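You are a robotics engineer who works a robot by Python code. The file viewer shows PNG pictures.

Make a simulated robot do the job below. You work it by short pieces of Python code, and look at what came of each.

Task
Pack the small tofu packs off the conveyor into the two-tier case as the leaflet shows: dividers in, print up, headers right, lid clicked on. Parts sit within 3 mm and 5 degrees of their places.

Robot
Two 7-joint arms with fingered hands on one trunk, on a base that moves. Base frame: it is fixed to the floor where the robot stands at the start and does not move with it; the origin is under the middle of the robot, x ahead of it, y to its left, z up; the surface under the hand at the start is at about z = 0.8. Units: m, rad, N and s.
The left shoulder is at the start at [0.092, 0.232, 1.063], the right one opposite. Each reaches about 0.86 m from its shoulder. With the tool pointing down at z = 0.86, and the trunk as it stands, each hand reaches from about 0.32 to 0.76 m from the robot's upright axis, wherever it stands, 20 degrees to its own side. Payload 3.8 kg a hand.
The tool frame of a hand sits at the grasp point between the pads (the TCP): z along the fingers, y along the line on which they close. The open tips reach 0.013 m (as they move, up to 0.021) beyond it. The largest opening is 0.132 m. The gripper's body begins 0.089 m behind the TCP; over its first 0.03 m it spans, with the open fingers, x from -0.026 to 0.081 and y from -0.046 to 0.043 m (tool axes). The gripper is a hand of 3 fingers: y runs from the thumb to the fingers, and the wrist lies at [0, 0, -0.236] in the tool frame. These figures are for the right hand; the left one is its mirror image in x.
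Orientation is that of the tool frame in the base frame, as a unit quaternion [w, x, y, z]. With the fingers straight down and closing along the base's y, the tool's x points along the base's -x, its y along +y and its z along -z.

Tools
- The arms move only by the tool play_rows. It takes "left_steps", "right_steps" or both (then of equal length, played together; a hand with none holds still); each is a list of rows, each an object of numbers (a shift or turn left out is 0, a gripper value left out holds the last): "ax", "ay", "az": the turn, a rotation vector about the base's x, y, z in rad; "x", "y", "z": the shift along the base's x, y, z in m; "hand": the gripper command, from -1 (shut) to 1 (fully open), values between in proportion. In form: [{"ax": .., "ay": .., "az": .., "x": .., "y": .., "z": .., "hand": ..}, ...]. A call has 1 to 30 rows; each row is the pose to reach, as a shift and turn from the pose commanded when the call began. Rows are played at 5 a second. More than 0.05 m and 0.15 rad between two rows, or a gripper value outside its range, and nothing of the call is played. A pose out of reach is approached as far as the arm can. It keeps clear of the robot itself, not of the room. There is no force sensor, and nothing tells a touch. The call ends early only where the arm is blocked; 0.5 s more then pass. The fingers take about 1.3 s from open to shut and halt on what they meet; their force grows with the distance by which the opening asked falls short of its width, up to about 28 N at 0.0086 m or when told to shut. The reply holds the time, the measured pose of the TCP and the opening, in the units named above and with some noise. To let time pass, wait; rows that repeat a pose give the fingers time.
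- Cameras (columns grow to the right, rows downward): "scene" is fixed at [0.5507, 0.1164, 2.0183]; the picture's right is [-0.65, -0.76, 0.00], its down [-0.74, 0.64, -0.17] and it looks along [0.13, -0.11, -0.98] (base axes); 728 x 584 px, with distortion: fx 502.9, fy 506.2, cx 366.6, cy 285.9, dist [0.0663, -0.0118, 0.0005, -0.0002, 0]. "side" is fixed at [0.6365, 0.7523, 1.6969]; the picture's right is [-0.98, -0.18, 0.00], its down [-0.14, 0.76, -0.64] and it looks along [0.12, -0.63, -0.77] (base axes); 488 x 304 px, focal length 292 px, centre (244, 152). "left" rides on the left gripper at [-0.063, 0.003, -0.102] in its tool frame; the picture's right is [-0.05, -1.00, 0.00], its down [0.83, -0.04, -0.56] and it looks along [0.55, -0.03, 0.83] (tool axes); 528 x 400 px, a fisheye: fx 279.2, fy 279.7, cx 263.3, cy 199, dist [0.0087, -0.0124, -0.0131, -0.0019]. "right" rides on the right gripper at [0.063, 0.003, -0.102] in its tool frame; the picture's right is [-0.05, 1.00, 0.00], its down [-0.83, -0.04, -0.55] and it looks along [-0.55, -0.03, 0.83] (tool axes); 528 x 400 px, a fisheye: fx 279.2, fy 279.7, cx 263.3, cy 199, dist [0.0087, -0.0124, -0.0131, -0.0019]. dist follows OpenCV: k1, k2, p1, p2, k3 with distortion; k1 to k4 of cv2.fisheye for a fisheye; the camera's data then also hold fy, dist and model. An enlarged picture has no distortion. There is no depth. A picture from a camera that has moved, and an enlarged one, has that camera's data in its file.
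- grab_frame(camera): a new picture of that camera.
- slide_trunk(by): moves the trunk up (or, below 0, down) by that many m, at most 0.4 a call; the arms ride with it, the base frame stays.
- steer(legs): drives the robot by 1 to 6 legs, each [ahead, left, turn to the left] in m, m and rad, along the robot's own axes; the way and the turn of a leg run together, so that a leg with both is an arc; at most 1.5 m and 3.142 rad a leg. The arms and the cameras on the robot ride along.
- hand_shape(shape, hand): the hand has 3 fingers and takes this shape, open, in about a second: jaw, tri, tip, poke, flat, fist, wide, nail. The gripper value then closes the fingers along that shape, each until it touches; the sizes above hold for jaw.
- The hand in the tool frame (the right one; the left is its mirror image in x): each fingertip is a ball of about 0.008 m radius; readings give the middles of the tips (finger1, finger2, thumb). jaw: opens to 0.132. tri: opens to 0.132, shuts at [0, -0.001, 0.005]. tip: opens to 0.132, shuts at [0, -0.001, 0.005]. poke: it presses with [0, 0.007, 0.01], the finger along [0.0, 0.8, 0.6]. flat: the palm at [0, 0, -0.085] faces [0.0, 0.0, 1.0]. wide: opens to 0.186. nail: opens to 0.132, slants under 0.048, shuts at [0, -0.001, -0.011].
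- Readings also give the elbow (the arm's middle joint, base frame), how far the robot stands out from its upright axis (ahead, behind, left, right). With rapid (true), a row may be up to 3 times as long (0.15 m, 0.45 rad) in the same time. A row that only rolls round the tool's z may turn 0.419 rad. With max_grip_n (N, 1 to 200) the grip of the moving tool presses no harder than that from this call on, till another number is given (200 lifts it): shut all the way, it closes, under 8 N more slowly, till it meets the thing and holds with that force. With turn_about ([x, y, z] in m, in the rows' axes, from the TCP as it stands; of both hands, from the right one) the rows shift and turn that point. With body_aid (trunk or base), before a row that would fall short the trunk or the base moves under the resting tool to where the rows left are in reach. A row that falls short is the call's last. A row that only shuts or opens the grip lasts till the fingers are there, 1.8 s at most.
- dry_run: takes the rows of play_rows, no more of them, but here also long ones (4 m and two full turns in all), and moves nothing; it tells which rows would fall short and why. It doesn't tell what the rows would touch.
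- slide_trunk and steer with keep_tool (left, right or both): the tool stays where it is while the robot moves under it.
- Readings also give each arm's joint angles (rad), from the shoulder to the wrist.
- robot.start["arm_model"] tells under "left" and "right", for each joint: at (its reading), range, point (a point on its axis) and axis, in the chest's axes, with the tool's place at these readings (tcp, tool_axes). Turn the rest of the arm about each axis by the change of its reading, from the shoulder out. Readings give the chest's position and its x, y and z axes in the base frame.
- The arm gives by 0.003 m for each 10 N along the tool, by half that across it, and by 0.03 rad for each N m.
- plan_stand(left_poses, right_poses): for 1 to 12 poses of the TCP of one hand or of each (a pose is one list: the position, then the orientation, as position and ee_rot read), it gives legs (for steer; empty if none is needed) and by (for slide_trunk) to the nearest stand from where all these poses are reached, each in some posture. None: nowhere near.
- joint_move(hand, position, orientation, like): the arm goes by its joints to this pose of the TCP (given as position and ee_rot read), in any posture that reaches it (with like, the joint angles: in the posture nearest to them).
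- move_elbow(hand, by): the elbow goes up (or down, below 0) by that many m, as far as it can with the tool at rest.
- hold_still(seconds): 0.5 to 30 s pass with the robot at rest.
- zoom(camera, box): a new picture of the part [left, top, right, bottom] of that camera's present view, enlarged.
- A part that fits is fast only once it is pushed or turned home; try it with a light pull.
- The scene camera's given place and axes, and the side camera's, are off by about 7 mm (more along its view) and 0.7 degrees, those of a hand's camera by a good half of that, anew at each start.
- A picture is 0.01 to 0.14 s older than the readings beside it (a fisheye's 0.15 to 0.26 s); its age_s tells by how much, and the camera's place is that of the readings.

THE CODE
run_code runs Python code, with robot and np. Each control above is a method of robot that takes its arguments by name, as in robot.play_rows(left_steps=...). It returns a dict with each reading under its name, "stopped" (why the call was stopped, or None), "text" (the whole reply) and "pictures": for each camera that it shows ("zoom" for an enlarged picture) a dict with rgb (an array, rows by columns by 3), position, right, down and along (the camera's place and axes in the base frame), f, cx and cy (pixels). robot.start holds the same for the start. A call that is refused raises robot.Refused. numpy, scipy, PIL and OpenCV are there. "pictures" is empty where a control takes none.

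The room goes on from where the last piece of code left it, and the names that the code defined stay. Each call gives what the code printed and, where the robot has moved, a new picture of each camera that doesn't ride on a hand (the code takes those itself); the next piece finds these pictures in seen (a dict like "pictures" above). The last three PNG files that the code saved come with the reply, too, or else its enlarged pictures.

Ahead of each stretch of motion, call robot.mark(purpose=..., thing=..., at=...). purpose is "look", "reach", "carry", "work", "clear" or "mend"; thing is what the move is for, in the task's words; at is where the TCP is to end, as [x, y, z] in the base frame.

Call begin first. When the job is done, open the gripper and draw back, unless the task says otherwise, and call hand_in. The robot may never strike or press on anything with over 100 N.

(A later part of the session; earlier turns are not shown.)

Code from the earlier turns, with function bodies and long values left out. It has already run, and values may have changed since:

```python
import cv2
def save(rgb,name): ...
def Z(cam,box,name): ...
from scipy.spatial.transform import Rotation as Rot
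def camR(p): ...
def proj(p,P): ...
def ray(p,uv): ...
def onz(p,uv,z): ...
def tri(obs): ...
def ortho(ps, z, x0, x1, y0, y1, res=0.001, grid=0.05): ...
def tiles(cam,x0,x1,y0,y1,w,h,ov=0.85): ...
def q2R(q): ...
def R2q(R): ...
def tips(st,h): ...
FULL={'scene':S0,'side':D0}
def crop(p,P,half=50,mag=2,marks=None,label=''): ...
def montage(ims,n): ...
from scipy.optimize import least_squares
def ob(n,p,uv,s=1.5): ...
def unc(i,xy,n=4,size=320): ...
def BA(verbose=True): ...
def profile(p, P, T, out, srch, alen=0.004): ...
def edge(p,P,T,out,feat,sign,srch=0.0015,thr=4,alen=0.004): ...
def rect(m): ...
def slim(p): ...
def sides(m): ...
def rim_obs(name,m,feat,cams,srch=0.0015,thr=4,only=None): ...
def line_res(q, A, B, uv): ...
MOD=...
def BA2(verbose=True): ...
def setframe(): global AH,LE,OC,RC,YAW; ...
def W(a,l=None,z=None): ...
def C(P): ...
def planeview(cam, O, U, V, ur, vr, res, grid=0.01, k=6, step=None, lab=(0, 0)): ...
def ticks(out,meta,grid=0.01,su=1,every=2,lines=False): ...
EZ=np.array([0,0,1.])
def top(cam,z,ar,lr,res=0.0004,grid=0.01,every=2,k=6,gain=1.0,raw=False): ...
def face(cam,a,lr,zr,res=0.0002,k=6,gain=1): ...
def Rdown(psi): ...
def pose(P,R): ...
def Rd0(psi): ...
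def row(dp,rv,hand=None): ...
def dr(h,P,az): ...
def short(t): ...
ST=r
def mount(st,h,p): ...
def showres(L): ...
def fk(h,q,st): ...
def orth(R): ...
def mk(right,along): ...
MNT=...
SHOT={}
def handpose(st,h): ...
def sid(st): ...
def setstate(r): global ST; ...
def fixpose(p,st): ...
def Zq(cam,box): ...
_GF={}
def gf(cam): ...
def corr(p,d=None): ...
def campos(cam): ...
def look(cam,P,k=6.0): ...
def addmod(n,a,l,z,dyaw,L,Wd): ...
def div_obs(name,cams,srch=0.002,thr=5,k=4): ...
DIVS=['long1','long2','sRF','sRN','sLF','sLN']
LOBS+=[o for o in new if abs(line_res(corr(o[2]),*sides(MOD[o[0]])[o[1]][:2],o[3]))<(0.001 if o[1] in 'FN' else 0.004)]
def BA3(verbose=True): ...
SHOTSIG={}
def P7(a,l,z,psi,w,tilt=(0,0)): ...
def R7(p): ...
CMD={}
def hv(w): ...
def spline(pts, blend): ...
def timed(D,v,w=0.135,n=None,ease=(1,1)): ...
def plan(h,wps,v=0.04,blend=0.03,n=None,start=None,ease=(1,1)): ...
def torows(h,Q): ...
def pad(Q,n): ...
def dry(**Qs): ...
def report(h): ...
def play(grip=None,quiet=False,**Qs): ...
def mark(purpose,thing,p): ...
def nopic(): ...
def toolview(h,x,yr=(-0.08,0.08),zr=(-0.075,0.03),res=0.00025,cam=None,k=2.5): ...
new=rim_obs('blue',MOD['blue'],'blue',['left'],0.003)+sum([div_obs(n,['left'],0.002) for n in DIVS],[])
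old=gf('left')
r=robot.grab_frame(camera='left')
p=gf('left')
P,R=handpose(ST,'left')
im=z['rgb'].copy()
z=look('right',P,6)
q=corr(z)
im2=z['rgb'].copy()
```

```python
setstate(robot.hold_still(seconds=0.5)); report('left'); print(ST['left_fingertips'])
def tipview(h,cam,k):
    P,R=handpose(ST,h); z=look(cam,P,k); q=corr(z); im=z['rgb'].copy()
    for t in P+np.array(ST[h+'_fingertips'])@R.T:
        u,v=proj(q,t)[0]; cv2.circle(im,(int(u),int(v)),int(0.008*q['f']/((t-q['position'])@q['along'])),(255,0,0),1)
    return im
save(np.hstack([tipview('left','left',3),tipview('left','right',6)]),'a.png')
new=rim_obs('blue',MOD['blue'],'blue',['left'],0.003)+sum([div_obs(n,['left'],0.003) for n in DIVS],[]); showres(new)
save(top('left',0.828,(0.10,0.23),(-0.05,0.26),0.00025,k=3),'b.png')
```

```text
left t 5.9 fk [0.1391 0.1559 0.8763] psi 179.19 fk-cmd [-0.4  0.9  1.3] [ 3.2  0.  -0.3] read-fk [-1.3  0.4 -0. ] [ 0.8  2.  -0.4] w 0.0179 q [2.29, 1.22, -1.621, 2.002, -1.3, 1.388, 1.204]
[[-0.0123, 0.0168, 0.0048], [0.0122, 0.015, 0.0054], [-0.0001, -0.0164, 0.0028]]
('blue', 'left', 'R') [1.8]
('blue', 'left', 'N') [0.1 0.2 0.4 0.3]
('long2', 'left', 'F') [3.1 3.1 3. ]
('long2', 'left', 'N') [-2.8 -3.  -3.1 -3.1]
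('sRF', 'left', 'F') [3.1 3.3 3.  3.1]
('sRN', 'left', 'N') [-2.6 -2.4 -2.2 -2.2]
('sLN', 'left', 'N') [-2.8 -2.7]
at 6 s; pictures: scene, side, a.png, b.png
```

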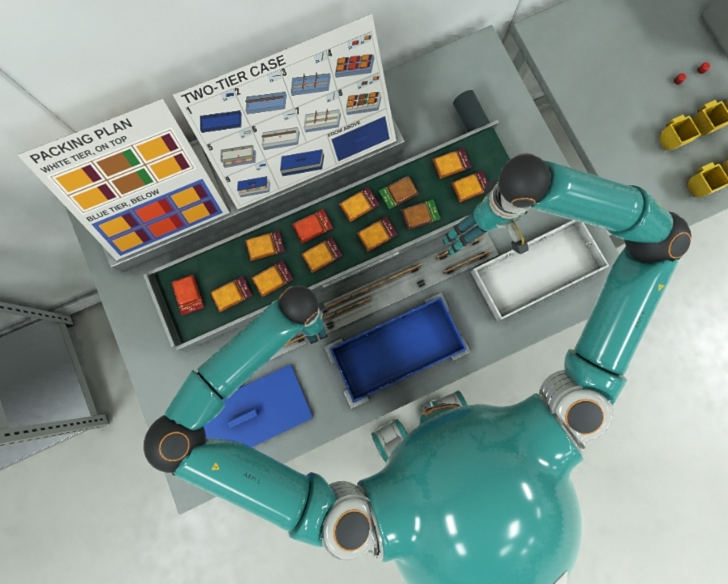

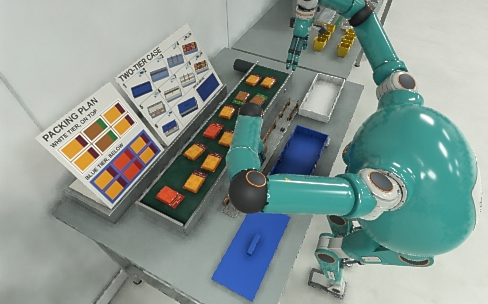

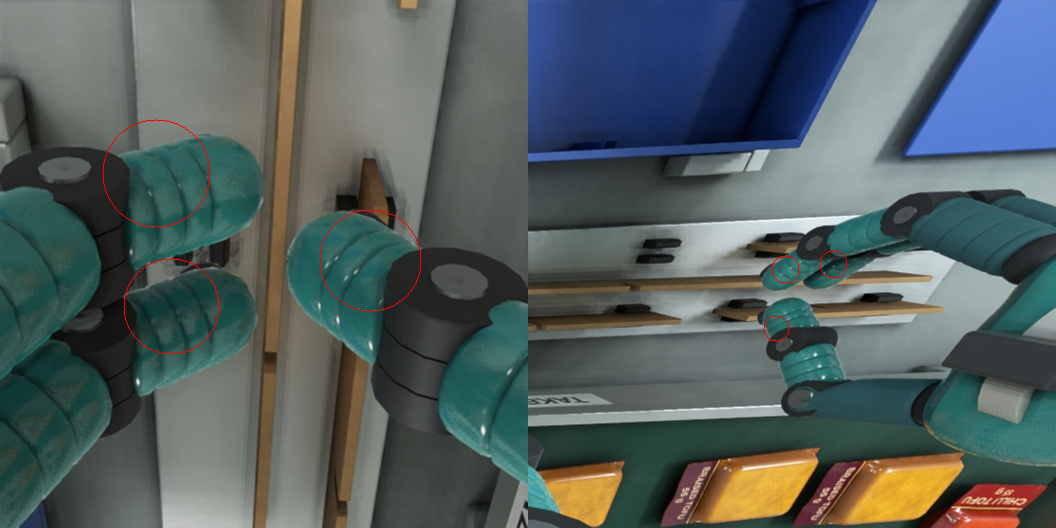

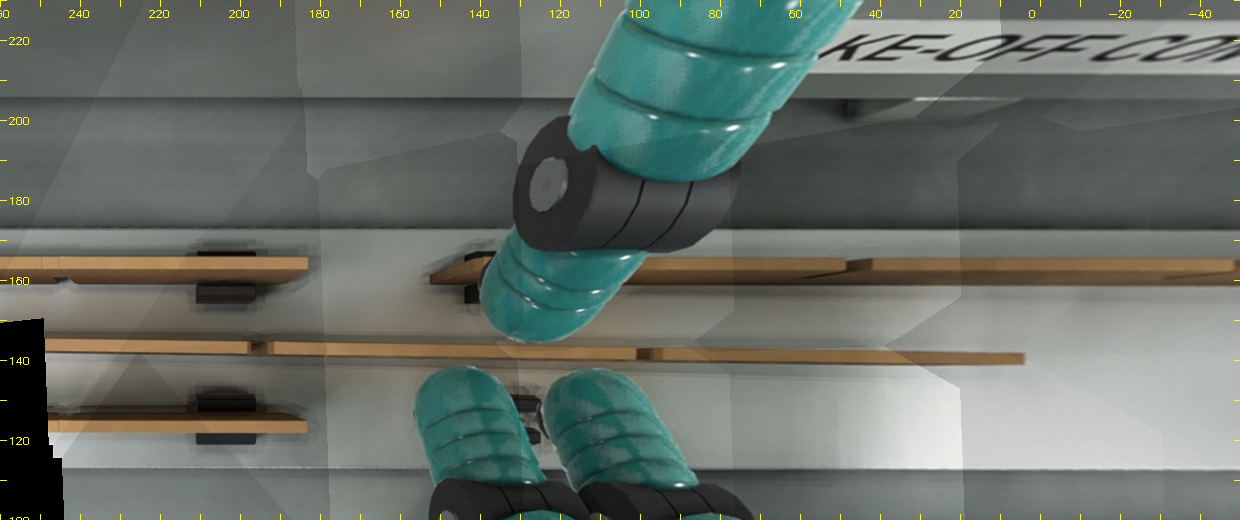

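```python
a=tipview('left','scene',6)
setstate(robot.hold_still(seconds=1.0)); report('left'); print(ST['left_fingertips'])
save(np.hstack([tipview('left','left',3),tipview('left','right',6)]),'a.png')
save(np.hstack([a,tipview('left','scene',6)]),'b.png')
new=rim_obs('blue',MOD['blue'],'blue',['left'],0.003)+sum([div_obs(n,['left'],0.0045) for n in DIVS],[]); showres(new)
```

```text
left t 6.9 fk [0.1391 0.1559 0.8763] psi 179.19 fk-cmd [-0.4  0.9  1.3] [ 3.2  0.  -0.3] read-fk [-1.1  0.4  0.1] [ 0.8  2.  -0.4] w 0.0187 q [2.29, 1.22, -1.621, 2.002, -1.3, 1.388, 1.204]
[[-0.0118, 0.0167, 0.0054], [0.0121, 0.0157, 0.005], [-0.0003, -0.0181, 0.0043]]
('blue', 'left', 'R') [1.6]
('blue', 'left', 'N') [-0.   0.   0.3  0.2]
('long1', 'left', 'F') [3.3 3.2 3.2 3.4]
('long2', 'left', 'F') [3.  2.9 2.9 2.9]
('long2', 'left', 'N') [-2.7 -2.9 -2.9 -2.9]
('sRF', 'left', 'F') [3.2 3.3 3.1 3.2]
('sRN', 'left', 'N') [-2.8 -2.6 -2.4 -2.3]
('sLF', 'left', 'F') [3.3 3.3]
('sLN', 'left', 'N') [-2.6 -2.6]
at 7 s; pictures: scene, side, a.png, b.png
```

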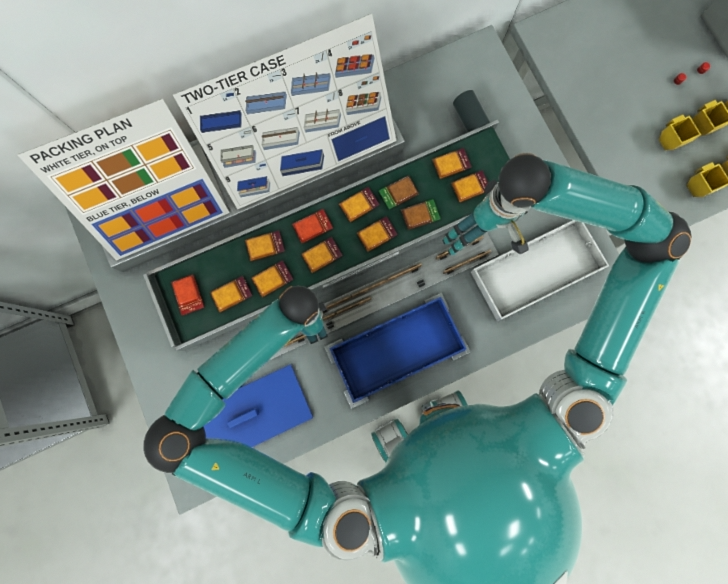

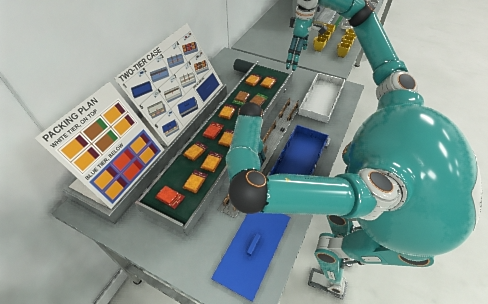

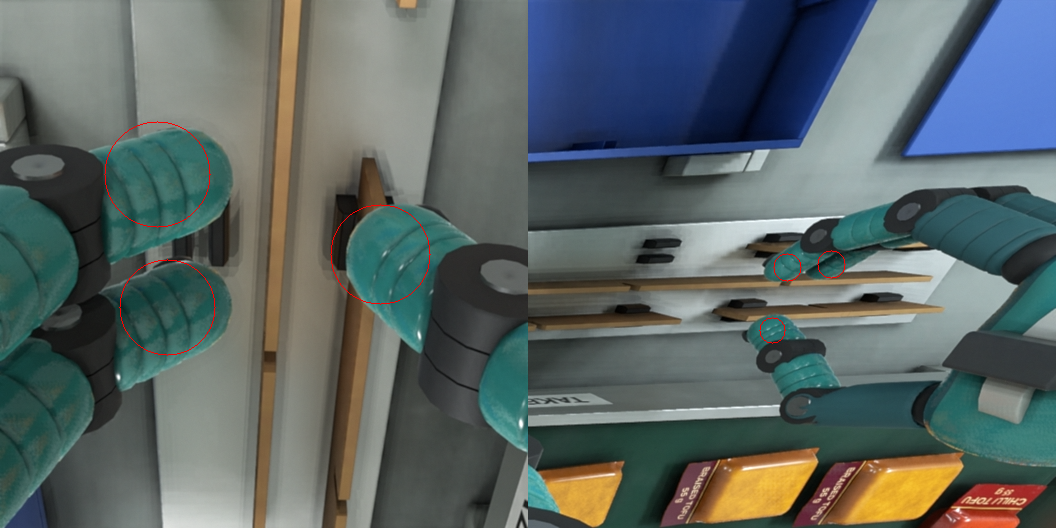

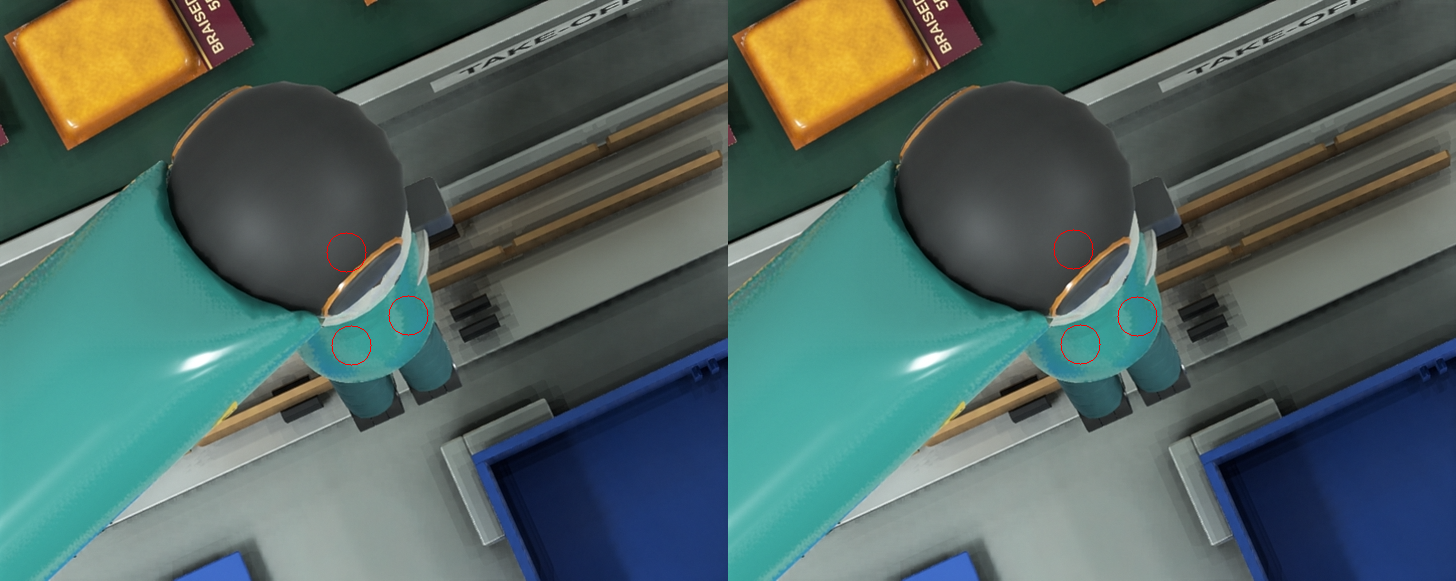

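```python
LOBS+=new; BA3()
new=rim_obs('blue',MOD['blue'],'blue',['left'],0.002)+rim_obs('white',MOD['white'],'lum',['left'],0.002)+sum([div_obs(n,['left'],0.002) for n in DIVS],[]); showres(new)
save(np.hstack([tipview('left','left',3),tipview('left','right',6)]),'a.png'); report('left')
```

```text
scene [-6.4902  1.1584 -9.2034 -6.2281 -4.6574 -9.7995] sd [2.3 2.9 2.  2.5 1.9 1.4]
side [ 0.5002  1.86   -3.5669 -6.9475  1.208  -3.8127] sd [1.8 1.6 2.3 1.6 1.6 1.6]
left [-0.8135 -2.0106  0.6291 -1.5926 -5.8326 -0.979 ] sd [0.7 1.1 1.4 1.3 1.4 1.3]
right [ 1.1452  5.1155 -3.1956  5.2076 -3.1374 -1.2047] sd [0.9 1.2 1.5 1.7 1.1 1.3]
blue [ 0.554   0.0201  0.8421 -0.2929  0.291   0.1355] -16.783585664254083 sd [0.0005 0.0007 0.0017 0.0015 0.0004 0.0002]
white [ 0.0316 -0.3942  0.8419] 1.51 [0.291  0.1355]
long1 [0.1608 0.0002 0.8295] 0.0 [0.2809 0.003 ]
long2 [0.1394 0.1465 0.8298] -0.81 [0.2806 0.0031]
sRF [ 0.1606 -0.2459  0.8298] -0.27 [0.1265 0.0031]
sRN [ 0.1204 -0.246   0.8298] 0.0 [0.1265 0.0031]
sLF [0.1609 0.2456 0.8298] 0.14 [0.1266 0.003 ]
sLN [0.1207 0.2456 0.8298] -0.21 [0.1267 0.003 ]
('left', 0.0) [-0.  -0.1 -0.2 -0.3  0.   0.3]
('left', 2.3) [ 0.2  0.3 -0.2  0.3 -0.1 -0.1]
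('left', 6.9) [-0.1 -0.2  0.9 -0.1  0.  -0.1]
('right', 0.0) [0.  0.1 0.2 0.3 0.1 0.2]
('right', 2.3) [ 0.  -0.  -0.2 -0.1 -0.2 -0.2]
rms mm 0.09465397288873614 max 0.39932250056124646
('blue', 'left', 'R') [-0.1]
('blue', 'left', 'N') [-0.1 -0.1  0.2  0.2]
('long1', 'left', 'F') [0.2 0.1 0.  0.2]
('long1', 'left', 'R') [0.4]
('long2', 'left', 'F') [0. 0. 0. 0.]
('long2', 'left', 'R') [-0.3]
('sRF', 'left', 'F') [ 0.   0.1  0.1 -0. ]
('sRF', 'left', 'R') [0.2]
('sRN', 'left', 'R') [-0.]
('sRN', 'left', 'N') [-0.  -0.1  0.1  0.2]
('sLF', 'left', 'F') [0.1 0.1]
('sLF', 'left', 'R') [-0.9]
('sLN', 'left', 'R') [-1.1]
('sLN', 'left', 'N') [0.  0.1]
left t 6.9 fk [0.1379 0.1548 0.8763] psi 179.26 fk-cmd [-0.4  0.9  1.3] [ 3.2  0.  -0.3] read-fk [-1.1  0.4  0.1] [ 0.8  2.  -0.4] w 0.0187 q [2.29, 1.22, -1.621, 2.002, -1.3, 1.388, 1.204]
at 7 s; pictures: a.png
```

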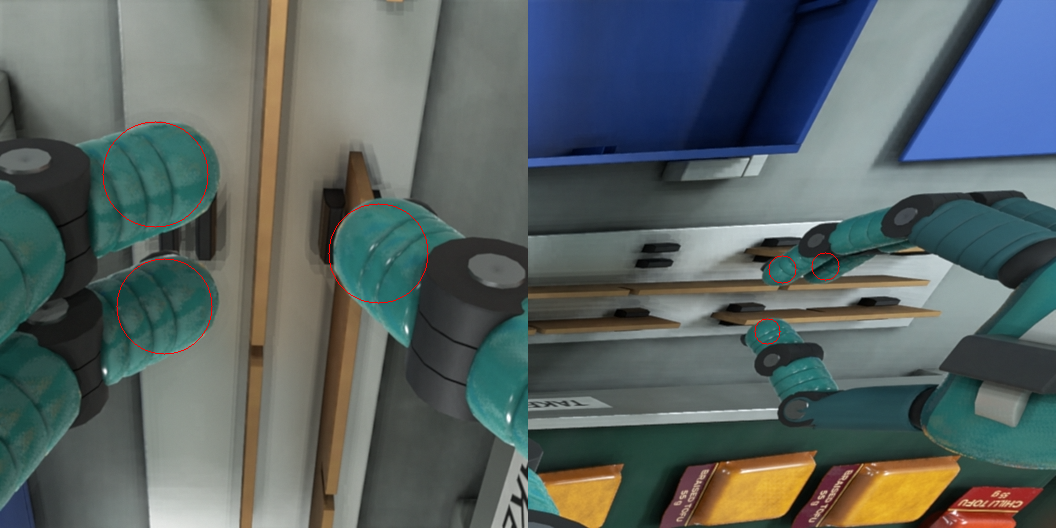

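```python
LOBS+=[o for o in new if o[1] in 'FN' or o[0]=='blue']
save(np.vstack([top(c,z,(0.185,0.235),(-0.2,0.1),0.00025,k=4 if c!='scene' else 6) for z in (0.865,) for c in('scene','right','left')]),'a.png')
def toolview(h,x,yr=(-0.08,0.08),zr=(-0.075,0.03),res=0.00025,cam=None,k=2.5):
    P,R=handpose(ST,h); cam=cam or h
    o,m=planeview([gf(cam)] if cam==h else cam,P+R[:,0]*x,R[:,1],-R[:,2],yr,(-zr[1],-zr[0]),res,k=k,step=0.05)
    o=ticks(o,m,0.01,1,1)
    for t in ST[h+'_fingertips']:
        if abs(t[0]-x)<0.005: cv2.circle(o,(int((t[1]-yr[0])/res),int((t[2]-zr[0])/res)),int(0.008/res),(255,0,0),1)
    return o
save(np.hstack([toolview('left',0.010,cam='right',k=6),toolview('left',0.022,cam='right',k=6)]),'b.png')
print(C(campos('scene')),C(campos('right')),C(campos('left')),C(campos('side')))
```

```text
[-0.0309  0.0983  2.0272] [ 0.066  -0.2222  1.2042] [0.1348 0.219  0.9765] [-0.1346  0.7279  1.6985]
at 7 s; pictures: a.png, b.png
```

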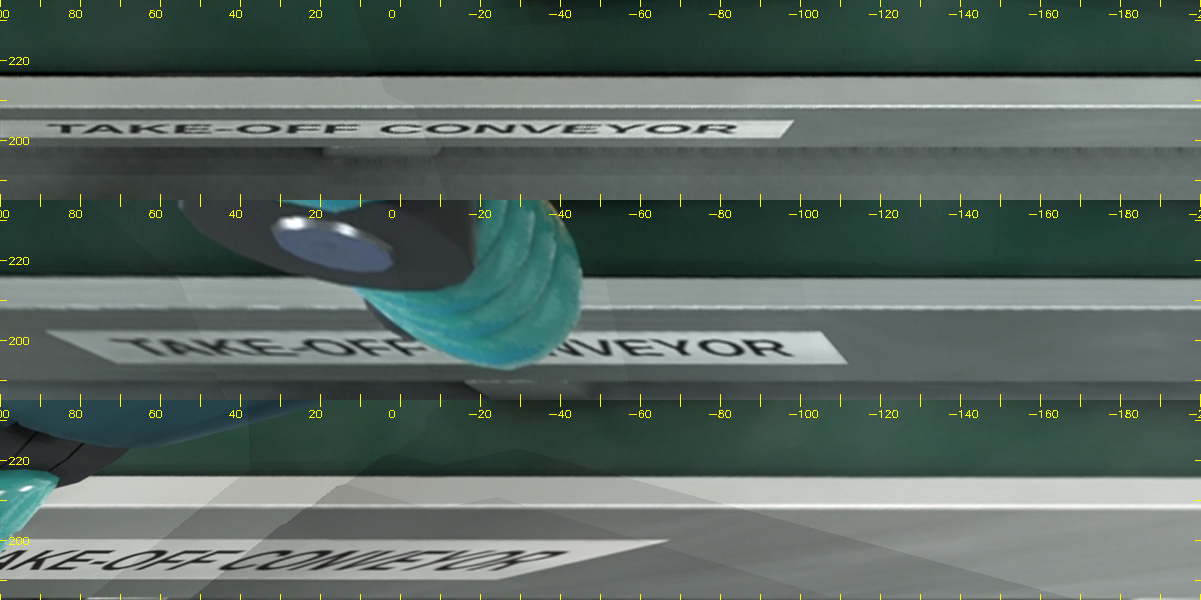

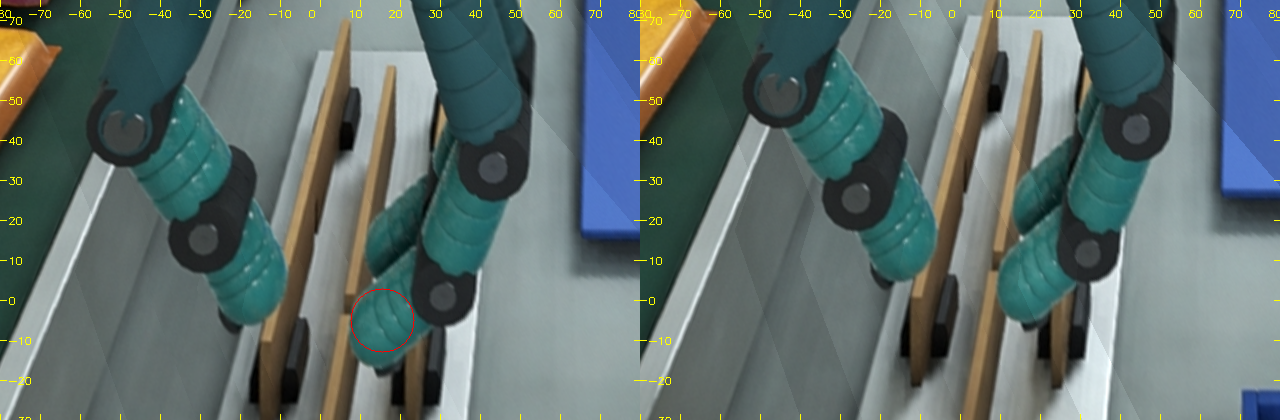

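```python
def err(h):
    P,R=handpose(ST,h); return P-CMD[h][:3]
def adj(h,p):
    p=p.copy(); p[:3]-=err(h); return p
m=C(MOD['long2'][:3]); dy=MOD['long2'][3]-YAW
g=adj('left',P7(m[0]-dy*(0.155-m[1]),0.155,0.8255,np.pi+dy,0.018))
mid=g.copy(); mid[2]=0.85
Q=plan('left',[mid,g],v=0.018,blend=0.01)
sh=g.copy(); sh[6]=0
mark('reach','long divider',g)
play(left=np.vstack([Q,[sh]]),grip=6)
print(ST['left_fingertips'])
save(np.hstack([gf('left')['rgb'],tipview('left','left',3)[64:464],tipview('left','right',6)[64:464]]),'a.png')
```

```text
left t 9.3 fk [0.1394 0.154  0.8248] psi 179.19 fk-cmd [-0.5 -0.1  0.6] [ 2.7 -0.2  0.6] read-fk [ 0.  -0.4 -0.4] [ 1.7 -0.6 -0.1] w 0.0016 q [2.194, 1.187, -1.655, 2.012, -1.405, 1.304, 1.234]
[[-0.0119, 0.0071, 0.0048], [0.0121, 0.0072, 0.0043], [-0.0001, -0.0092, 0.0041]]
at 9 s; pictures: scene, side, a.png
```

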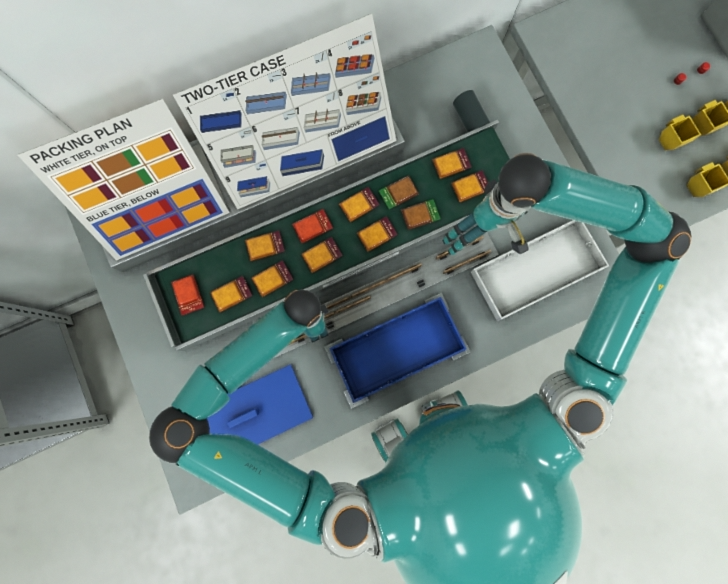

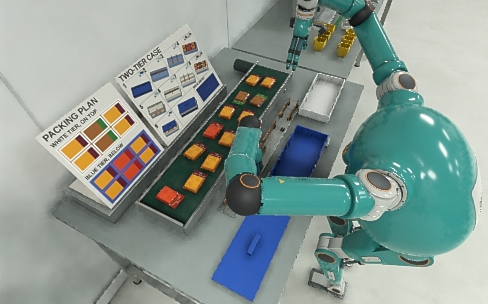

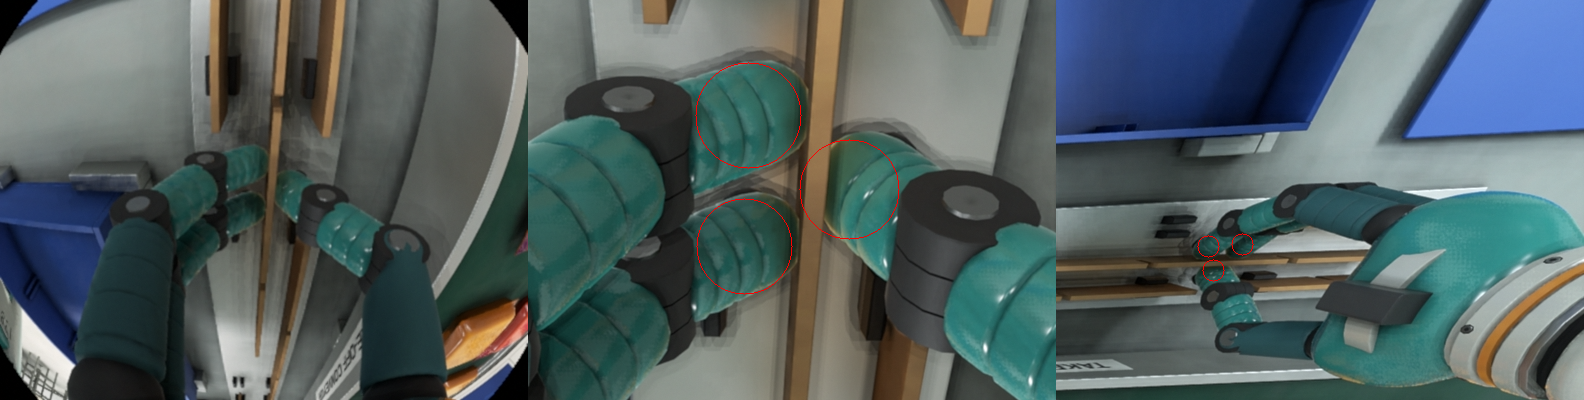

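```python
def timed(D,v,w=0.135,n=None,ease=(1,1)):
    d=np.diff(D,axis=0); c=np.maximum.reduce([np.linalg.norm(d[:,:3],axis=1)/v,np.linalg.norm(d[:,3:6],axis=1)/w,np.abs(d[:,6])/0.03])+1e-9
    s=np.r_[0,np.cumsum(c)]; head=[0.45] if ease[0] else []; tail={0:[],1:[0.45],2:[0.5,0.08]}[ease[1]]
    k=max(0,int(np.ceil(s[-1]-sum(head)-sum(tail)))) if n is None else max(0,n-len(head)-len(tail))
    wts=np.array(head+[1]*k+tail) if len(head)+k+len(tail) else np.ones(1)
    u=np.cumsum(wts)/wts.sum()*s[-1]
    return np.array([np.interp(u,s,D[:,k]) for k in range(7)]).T
c=CMD['left'].copy(); up=c.copy(); up[2]=0.882
tgt=adj('left',P7(0,0.0075,0.870,np.pi,0)); over=tgt.copy(); over[2]=0.882
Q=plan('left',[up,over,tgt],v=0.03,blend=[0.018,0.03],ease=(1,2)); print(len(Q),dry(left=Q))
mark('carry','long divider',tgt)
play(left=Q,grip=28)
save(np.hstack([gf('left')['rgb'],gf('right')['rgb']]),'a.png')
save(np.vstack([top('scene',0.8745,(-0.08,0.08),(-0.16,0.16),0.00025)]),'b.png')
```

```text
11 ok
left t 11.9 fk [-0.001   0.0079  0.8681] psi 180.00 fk-cmd [-1.5  0.3 -1.3] [-3.7  1.1 -2.5] read-fk [ 0.1 -1.1  1. ] [-0.7 -0.4 -1.2] w 0.0013 q [2.429, 0.796, -1.571, 2.224, -1.285, 1.258, 1.868]
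at 12 s; pictures: scene, side, a.png, b.png
```

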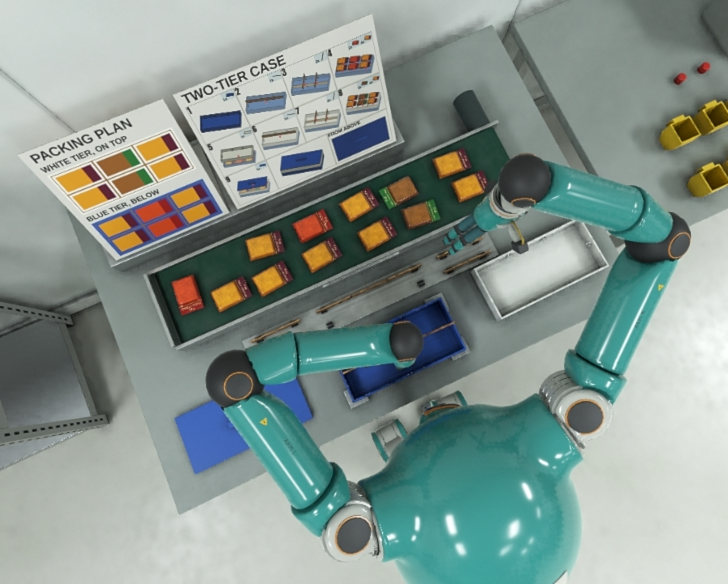

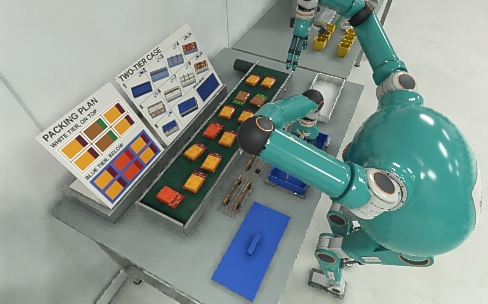

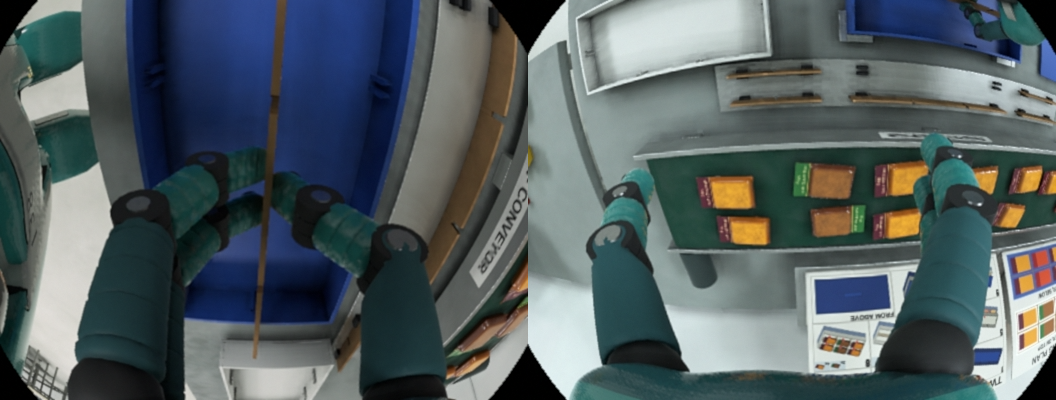

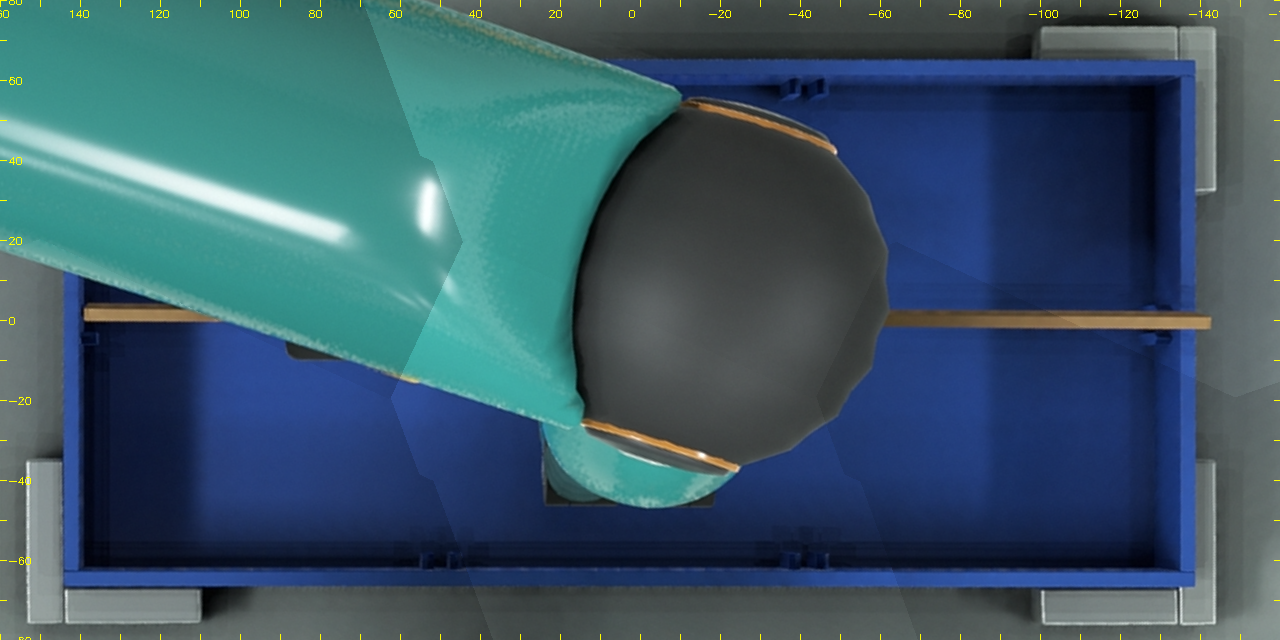

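```python
new=rim_obs('blue',MOD['blue'],'blue',['left'],0.003)+rim_obs('white',MOD['white'],'lum',['left'],0.003)+sum([div_obs(n,['left'],0.003) for n in ['long1','sRN','sRF']],[]); showres(new)
def box_edges(dims):
    h=np.array(dims)/2; E=[]
    for k in range(3):
        i,j=[x for x in range(3) if x!=k]
        for si in(-1,1):
            for sj in(-1,1):
                m=np.zeros(3); m[i]=si*h[i]; m[j]=sj*h[j]; E.append((k,m,np.eye(3)[i]*si,np.eye(3)[j]*sj))
    return E
def box_obs(P,R,dims,cams,feat='brown',srch=0.003,thr=5,ns=8,k=4,skip=None):
    out=[]
    for cam in cams:
        o=campos(cam)
        for ei,(ax,m,n1,n2) in enumerate(box_edges(dims)):
            M=P+R@m; f1=(o-M)@(R@n1)>0; f2=(o-M)@(R@n2)>0
            if f1==f2: continue
            L=dims[ax]; T=R[:,ax]; n=ns if L>0.1 else (2 if L>0.015 else 1)
            for t in ((np.arange(n)+.5)/n-.5)*L*(0.98 if L>0.1 else 0.7):
                X=M+T*t
                if skip and skip(cam,R.T@(X-P)): continue
                p=look(cam,X,6 if cam in FULL else k)
                if p is None: continue
                v=(X-o)/np.linalg.norm(X-o); nn=np.cross(v,T); 
                if np.linalg.norm(nn)<0.25 and L<0.1: continue
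                nn/=np.linalg.norm(nn); nn*=np.sign(nn@(R@(n1+n2)))
                e=edge(p,X,T,nn,feat,-1,srch,thr,min(0.004,L*0.2))
                if e is not None: q=corr(p); out.append((cam,ei,ax,m,q['position'],ray(q,e[0])[0],nn,e[1]))
    return out
def box_fit(P,R,obs,prior=(0.004,0.03),verbose=True):
    def res(x):
        Rr=Rot.from_rotvec(x[3:]).as_matrix()@R; r=[]
        for cam,ei,ax,m,o,d,nn,g in obs:
            n=np.cross(d,Rr[:,ax]); n/=np.linalg.norm(n); n*=np.sign(n@nn); r.append((o-(P+x[:3]+Rr@m))@n/0.00025)
        return np.r_[r,x[:3]/prior[0],x[3:]/prior[1]]
    s=least_squares(res,np.zeros(6),x_scale=0.001,loss='soft_l1'); s=least_squares(res,s.x,x_scale=0.001,loss='cauchy'); sd=np.sqrt(np.diag(np.linalg.inv(s.jac.T@s.jac)))
    if verbose:
        G={}
        for o,e in zip(obs,s.fun): G.setdefault(o[:3],[]).append(round(e*.25,1))
        print('; '.join('%s e%d ax%d %s'%(k+(np.array(v),)) for k,v in G.items())); print('sd',np.round(sd*1000,1))
    return P+s.x[:3],Rot.from_rotvec(s.x[3:]).as_matrix()@R
def showbox(P,R,R0=None):
    R0=RC if R0 is None else R0
    print('centre',C(P),'rot about a,l,z (deg)',np.round(np.degrees(RC.T@Rot.from_matrix(R@R0.T).as_rotvec()),2))
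LD=(0.003,0.2808,0.026); SD_=(0.003,0.1266,0.026)
nopic()
```

```text
('blue', 'left', 'F') [-0.3 -0.1 -0.   0.1  0.3]
('blue', 'left', 'R') [-2.1 -1.9 -1.9 -1.8]
('blue', 'left', 'N') [-0.2 -0.2 -0.1]
('white', 'left', 'F') [0.8 0.8 1.  1. ]
('white', 'left', 'N') [-0.9 -0.9 -0.8 -0.7]
('long1', 'left', 'F') [-0.   0.1  0.2  0.3]
('sRN', 'left', 'F') [0.5 0.5 0.6 0.7]
('sRN', 'left', 'R') [-1.1]
at 12 s; pictures: none.png
```

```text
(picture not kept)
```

```python
LOBS+=new
SHOTSIG[('left',6.9)]=[0.0007]*3+[0.0015]*3; SHOTSIG[('left',sid(ST))]=[0.001]*3+[0.002]*3
BA3(); 
def handvis(h):
    # hand pose with this shot's correction
    P,R=handpose(ST,h); s=SHOT.get((h,sid(ST)),np.zeros(6)); Rc=MNT[h][1]@R.T; o=P+R@MNT[h][0]
    dR=Rot.from_rotvec(-Rc.T@s[3:]).as_matrix(); return o+Rc.T@s[:3]+dR@(P-o),dR@R
Ph,Rh=handvis('left'); print('hand',C(Ph)); report('left')
P,R=W(0.0,-0.0015,0.8615),RC.copy()
for s in(0.003,0.0015):
    obs=box_obs(P,R,LD,['scene','left','right','side'],srch=s); P,R=box_fit(P,R,obs); showbox(P,R)
def drawbox(cam,P,R,dims,at,k=6):
    z=look(cam,at,k)
    if z is None: return np.zeros((400,400,3),np.uint8)
    q=corr(z); im=z['rgb'].copy()
    for ax,m,_,_ in box_edges(dims):
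        pts=np.array([P+R@m+R[:,ax]*t*dims[ax] for t in np.linspace(-.5,.5,max(3,int(dims[ax]/0.004)))])
        for u,v in proj(q,pts[(pts-q['position'])@q['along']>0.01]):
            if abs(u)<2000 and abs(v)<2000: cv2.circle(im,(int(u*8),int(v*8)),6,(255,0,0),-1,cv2.LINE_AA,3)
    u,v=proj(q,at)[0]; return cv2.getRectSubPix(im,(400,400),(float(u),float(v)))
save(np.hstack([drawbox('left',P,R,LD,W(0,-0.12,0.85)),drawbox('right',P,R,LD,W(0,-0.10,0.85),4),drawbox('side',P,R,LD,W(0,0.10,0.85))]),'a.png')
```

```text
scene [ -6.4768   0.5639 -10.4565  -5.078   -4.4451  -9.1913] sd [2.2 2.8 2.2 2.5 1.9 1.5]
side [ 0.9025  2.3454 -4.6545 -6.7635  1.2702 -3.1646] sd [1.8 1.6 2.6 1.5 1.5 1.6]
left [-1.164  -0.913   0.5418 -2.1498 -5.2417 -0.1321] sd [0.8 1.1 1.4 1.1 1.3 1.4]
right [ 1.4502  4.7536 -3.6973  5.1613 -3.4529 -0.7461] sd [0.9 1.2 1.5 1.6 1.2 1.4]
blue [ 0.5534  0.0207  0.842  -0.2923  0.2913  0.1356] -16.745347441521098 sd [0.0006 0.0008 0.0016 0.0015 0.0005 0.0002]
white [ 0.0316 -0.3945  0.8418] 1.51 [0.2913 0.1357]
long1 [0.1609 0.0002 0.8295] -0.01 [0.2811 0.003 ]
long2 [0.1395 0.1467 0.8297] -0.82 [0.281  0.0031]
sRF [ 0.1607 -0.2461  0.8297] -0.31 [0.1266 0.0031]
sRN [ 0.1204 -0.2462  0.8297] 0.05 [0.1266 0.0031]
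sLF [0.1611 0.2459 0.8297] 0.12 [0.1269 0.003 ]
sLN [0.1209 0.2458 0.8297] -0.22 [0.127 0.003]
('left', 0.0) [-0.1 -0.1 -0.1 -0.3 -0.1  0.5]
('left', 2.3) [ 0.1  0.1 -0.1  0.2 -0.3 -0.3]
('left', 6.9) [-0.4 -1.2  1.4  0.4  0.2  0.2]
('left', 11.9) [-0.4  1.7  1.5 -0.7  1.5 -1.3]
('right', 0.0) [0.  0.1 0.1 0.3 0.1 0.2]
('right', 2.3) [-0.  -0.  -0.2 -0.1 -0.2 -0.2]
rms mm 0.0890906636563583 max 0.39299475698299213
hand [-0.0007  0.0053  0.8677]
left t 11.9 fk [-0.0003  0.0075  0.8681] psi 179.96 fk-cmd [-1.5  0.3 -1.3] [-3.7  1.1 -2.5] read-fk [ 0.1 -1.1  1. ] [-0.7 -0.4 -1.2] w 0.0013 q [2.429, 0.796, -1.571, 2.224, -1.285, 1.258, 1.868]
scene e1 ax0 [0.6]; scene e3 ax0 [0.1]; scene e4 ax1 [0.4 0.3 0.8]; scene e7 ax1 [1.4 1.3 0.6]; left e1 ax0 [-0.]; left e4 ax1 [-0.  -0.1 -0.   0.1  0.1  0.1]; left e7 ax1 [ 0.1  0.1  0.  -0.  -0.1 -0.1]; left e8 ax2 [-0.  -0.1]; right e5 ax1 [1.2 0.5]; right e6 ax1 [0.1 0.1]; side e4 ax1 [-0.3]; side e7 ax1 [-0.3]; side e8 ax2 [-1.5]; side e11 ax2 [0.4 0. ]
sd [0.1 0.3 0.9 5.7 7.3 0.9]
centre [ 0.0009 -0.0012  0.8648] rot about a,l,z (deg) [ 0.31 -2.36 -0.52]
scene e1 ax0 [0.8]; scene e3 ax0 [0.]; scene e5 ax1 [ 0.1 -0.1  0.1]; scene e6 ax1 [1.1 1.  0.5]; left e1 ax0 [-0.]; left e4 ax1 [0.1 0.1 0.1 0.1 0.1 0.1]; left e7 ax1 [-0.   0.1  0.2  0.   0.   0. ]; left e8 ax2 [ 0.  -0.1]; right e5 ax1 [0.4 0.2]; right e6 ax1 [0.5 0. ]; side e2 ax0 [3.1]; side e4 ax1 [0.]; side e7 ax1 [-0.3]; side e8 ax2 [-0.6]; side e11 ax2 [0.3 0. ]
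sd [0.1 0.2 0.6 4.2 5.3 0.7]
centre [ 0.0008 -0.001   0.8659] rot about a,l,z (deg) [ 0.77 -2.64 -0.46]
at 12 s; pictures: a.png
```

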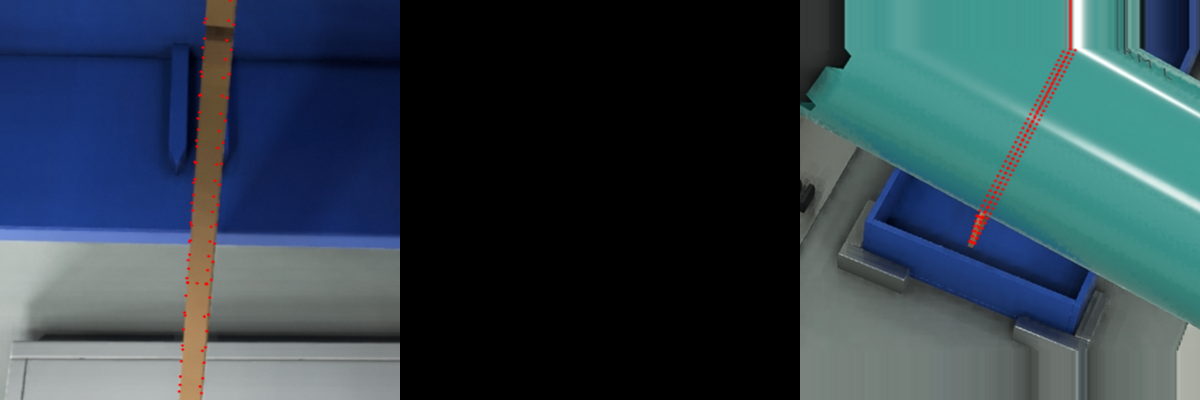

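```python
def dz(cam,box,P,R,dims):
    z=Zq(cam,box); q=corr(z); im=z['rgb'].copy()
    for ax,m,_,_ in box_edges(dims):
        pts=np.array([P+R@m+R[:,ax]*t*dims[ax] for t in np.linspace(-.5,.5,max(3,int(dims[ax]/0.004)))])
        for u,v in proj(q,pts[(pts-q['position'])@q['along']>0.01]):
            if abs(u)<2000 and abs(v)<2000: cv2.circle(im,(int(u*8),int(v*8)),6,(255,0,0),-1,cv2.LINE_AA,3)
    return im
save(np.hstack([dz('left',[215,285,303,373],P,R,LD),dz('left',[232,60,320,148],P,R,LD),dz('right',[380,0,480,70],P,R,LD)]),'a.png')
z=look('side',W(0,0.13,0.86)); im,_=crop(corr(z),W(0,0.13,0.86),50,5,[P+R@np.array([0,0.1404,s*0.013]) for s in(-1,1)]); save(im,'b.png')
```

```text
at 12 s; pictures: a.png, b.png
```

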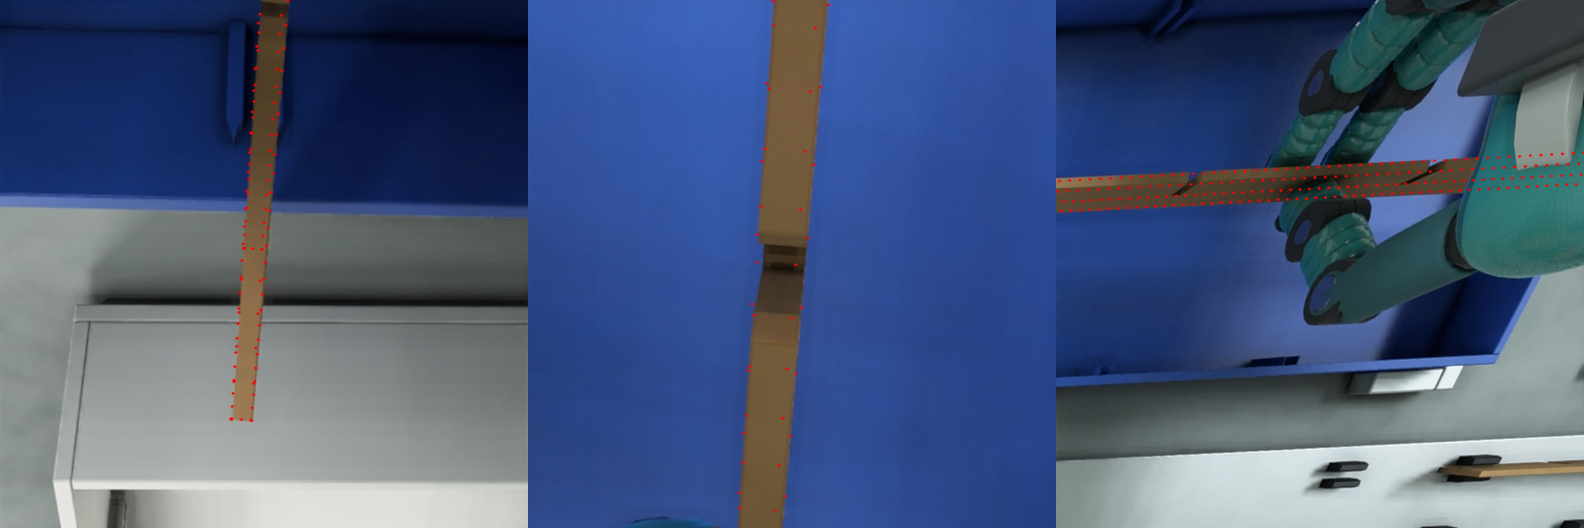

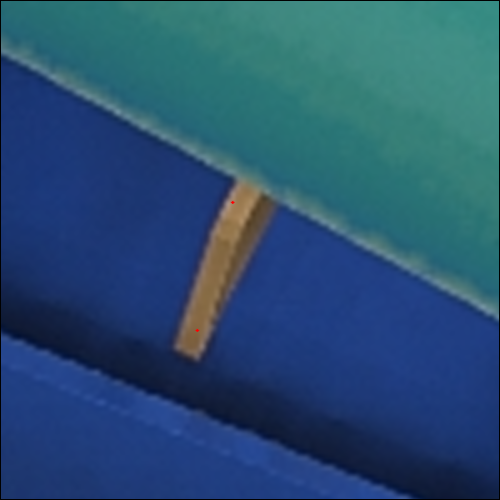

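```python
P=W(0.0006,-0.0016,0.863); R=RC@Rot.from_rotvec(np.radians([-0.3,-2,-0.45])).as_matrix()
for s in(0.002,0.0012,0.001):
    obs=box_obs(P,R,LD,['scene','left','right','side'],srch=s,ns=12); P,R=box_fit(P,R,obs); showbox(P,R)
for s in(-1,1):
    for t in(-1,1): print('end',s,'top' if t>0 else 'bottom',C(P+R@np.array([0,s*0.1404,t*0.013])))
save(np.vstack([top('scene',0.830,(-0.02,0.02),(0.11,0.15),0.0001,0.005,1,gain=1.5),top('scene',0.830,(-0.02,0.02),(-0.15,-0.11),0.0001,0.005,1,gain=1.5)]),'a.png')
def endface(cam,l,ar,zr,res=0.0001,k=6,gain=1.5):
    o,m=planeview(cam,W(0,l,0),AH,EZ,ar,zr,res,k=k); o=(255*(o/255.)**(1/gain)).astype(np.uint8); return ticks(o,m,0.005,1,1)
save(endface('left',-0.1415,(-0.03,0.03),(0.80,0.85)),'b.png')
```

```text
scene e1 ax0 [0.8]; scene e3 ax0 [-0.]; scene e5 ax1 [ 0.2  0.   0.1 -0.   0.5  0.3]; scene e6 ax1 [0.9 1.  0.9 0.9]; left e1 ax0 [-0.]; left e4 ax1 [0.1 0.1 0.  0.1 0.1 0.1 0.2 0.1 0.1 0.1]; left e7 ax1 [-0.   0.1  0.1  0.1  0.1 -0.   0.   0.   0.  -0. ]; left e8 ax2 [ 0.1 -0. ]; right e5 ax1 [1.4 0.7 0.9]; right e6 ax1 [0.2 0.  0.1]; side e2 ax0 [1.7]; side e4 ax1 [-1.2 -0.4 -0.3]; side e8 ax2 [-0.3]; side e11 ax2 [0.4 0.1]
sd [0.1 0.2 0.7 4.8 5.6 0.7]
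centre [ 0.0009 -0.001   0.8645] rot about a,l,z (deg) [ 0.17 -2.58 -0.46]
scene e1 ax0 [0.7]; scene e3 ax0 [0.1]; scene e5 ax1 [ 0.2  0.1 -0.1  0.1  0.2 -0.1]; scene e6 ax1 [ 0.   0.   0.1 -1.6  0.3]; left e1 ax0 [-0.1]; left e5 ax1 [ 0.   0.1  0.   0.  -0.  -0.1 -0.1 -0.1 -0.1]; left e7 ax1 [-0.1 -0.   0.   0.   0.   0.   0.1  0.1  0.   0. ]; right e5 ax1 [0.7 0.  0.1]; right e6 ax1 [-0.2 -0.   0.2]; side e2 ax0 [3.9]; side e4 ax1 [-0.3  0.6  0.8]; side e8 ax2 [-0.1]; side e11 ax2 [-0.2 -0.1]
sd [0.1 0.3 0.5 3.9 5.7 0.7]
centre [ 0.0012 -0.001   0.8666] rot about a,l,z (deg) [ 1.03 -4.52 -0.39]
scene e1 ax0 [0.7]; scene e3 ax0 [0.1]; scene e5 ax1 [ 0.1  0.1  0.  -0.   0.2 -0.1]; scene e6 ax1 [0.1 0.2 0.2 0.4]; left e1 ax0 [-0.]; left e5 ax1 [-0.   0.  -0.1 -0.  -0.1 -0.2 -0.2 -0.2 -0.2]; left e6 ax1 [-0.1 -0.1 -0.  -0.  -0.  -0.  -0.   0.   0.   0. ]; left e10 ax2 [-0.1 -0.1]; right e5 ax1 [ 0.6 -0.   0.2]; right e6 ax1 [-0.  -0.2  0.   0.3]; side e4 ax1 [-0.4  0.2  0.7]; side e7 ax1 [-0.2]; side e8 ax2 [-0.2]; side e11 ax2 [-0.1 -0.1]
sd [0.1 0.3 0.5 4.1 3.9 0.6]
centre [ 0.0011 -0.001   0.8665] rot about a,l,z (deg) [ 1.01 -4.43 -0.39]
end -1 bottom [ 0.0012 -0.1411  0.8511]
end -1 top [-0.0008 -0.1416  0.877 ]
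end 1 bottom [0.003  0.1396 0.8561]
end 1 top [0.0009 0.1392 0.882 ]
at 12 s; pictures: a.png, b.png
```

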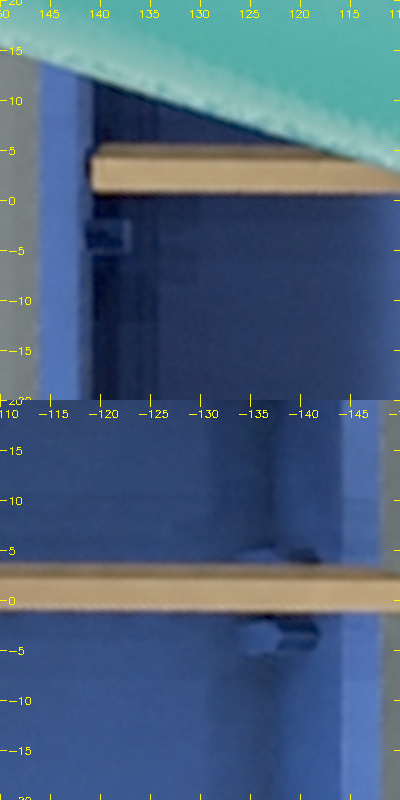

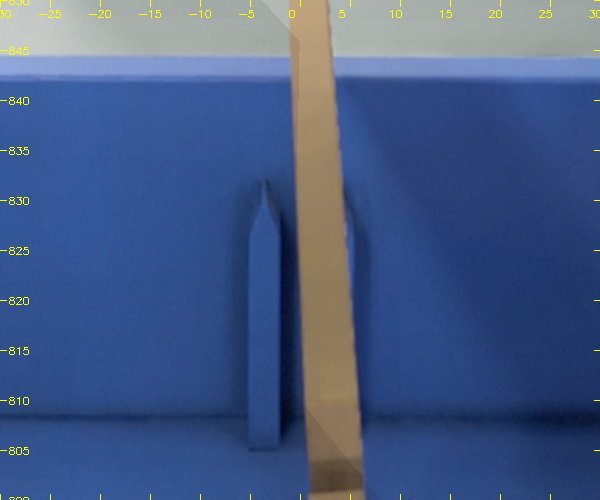

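```python
save(np.vstack([top('left',0.8765,(-0.012,0.012),(-0.15,0.08),0.0002,0.005,2,k=5),top('right',0.8765,(-0.012,0.012),(-0.15,0.08),0.0002,0.005,2),top('scene',0.8765,(-0.012,0.012),(-0.15,0.08),0.0002,0.005,2)]),'a.png')
save(np.hstack([endface('side',0.139,(-0.02,0.02),(0.835,0.885),gain=1),endface('left',-0.1418,(-0.02,0.02),(0.835,0.885),gain=1)]),'b.png')
```

```text
at 12 s; pictures: a.png, b.png
```

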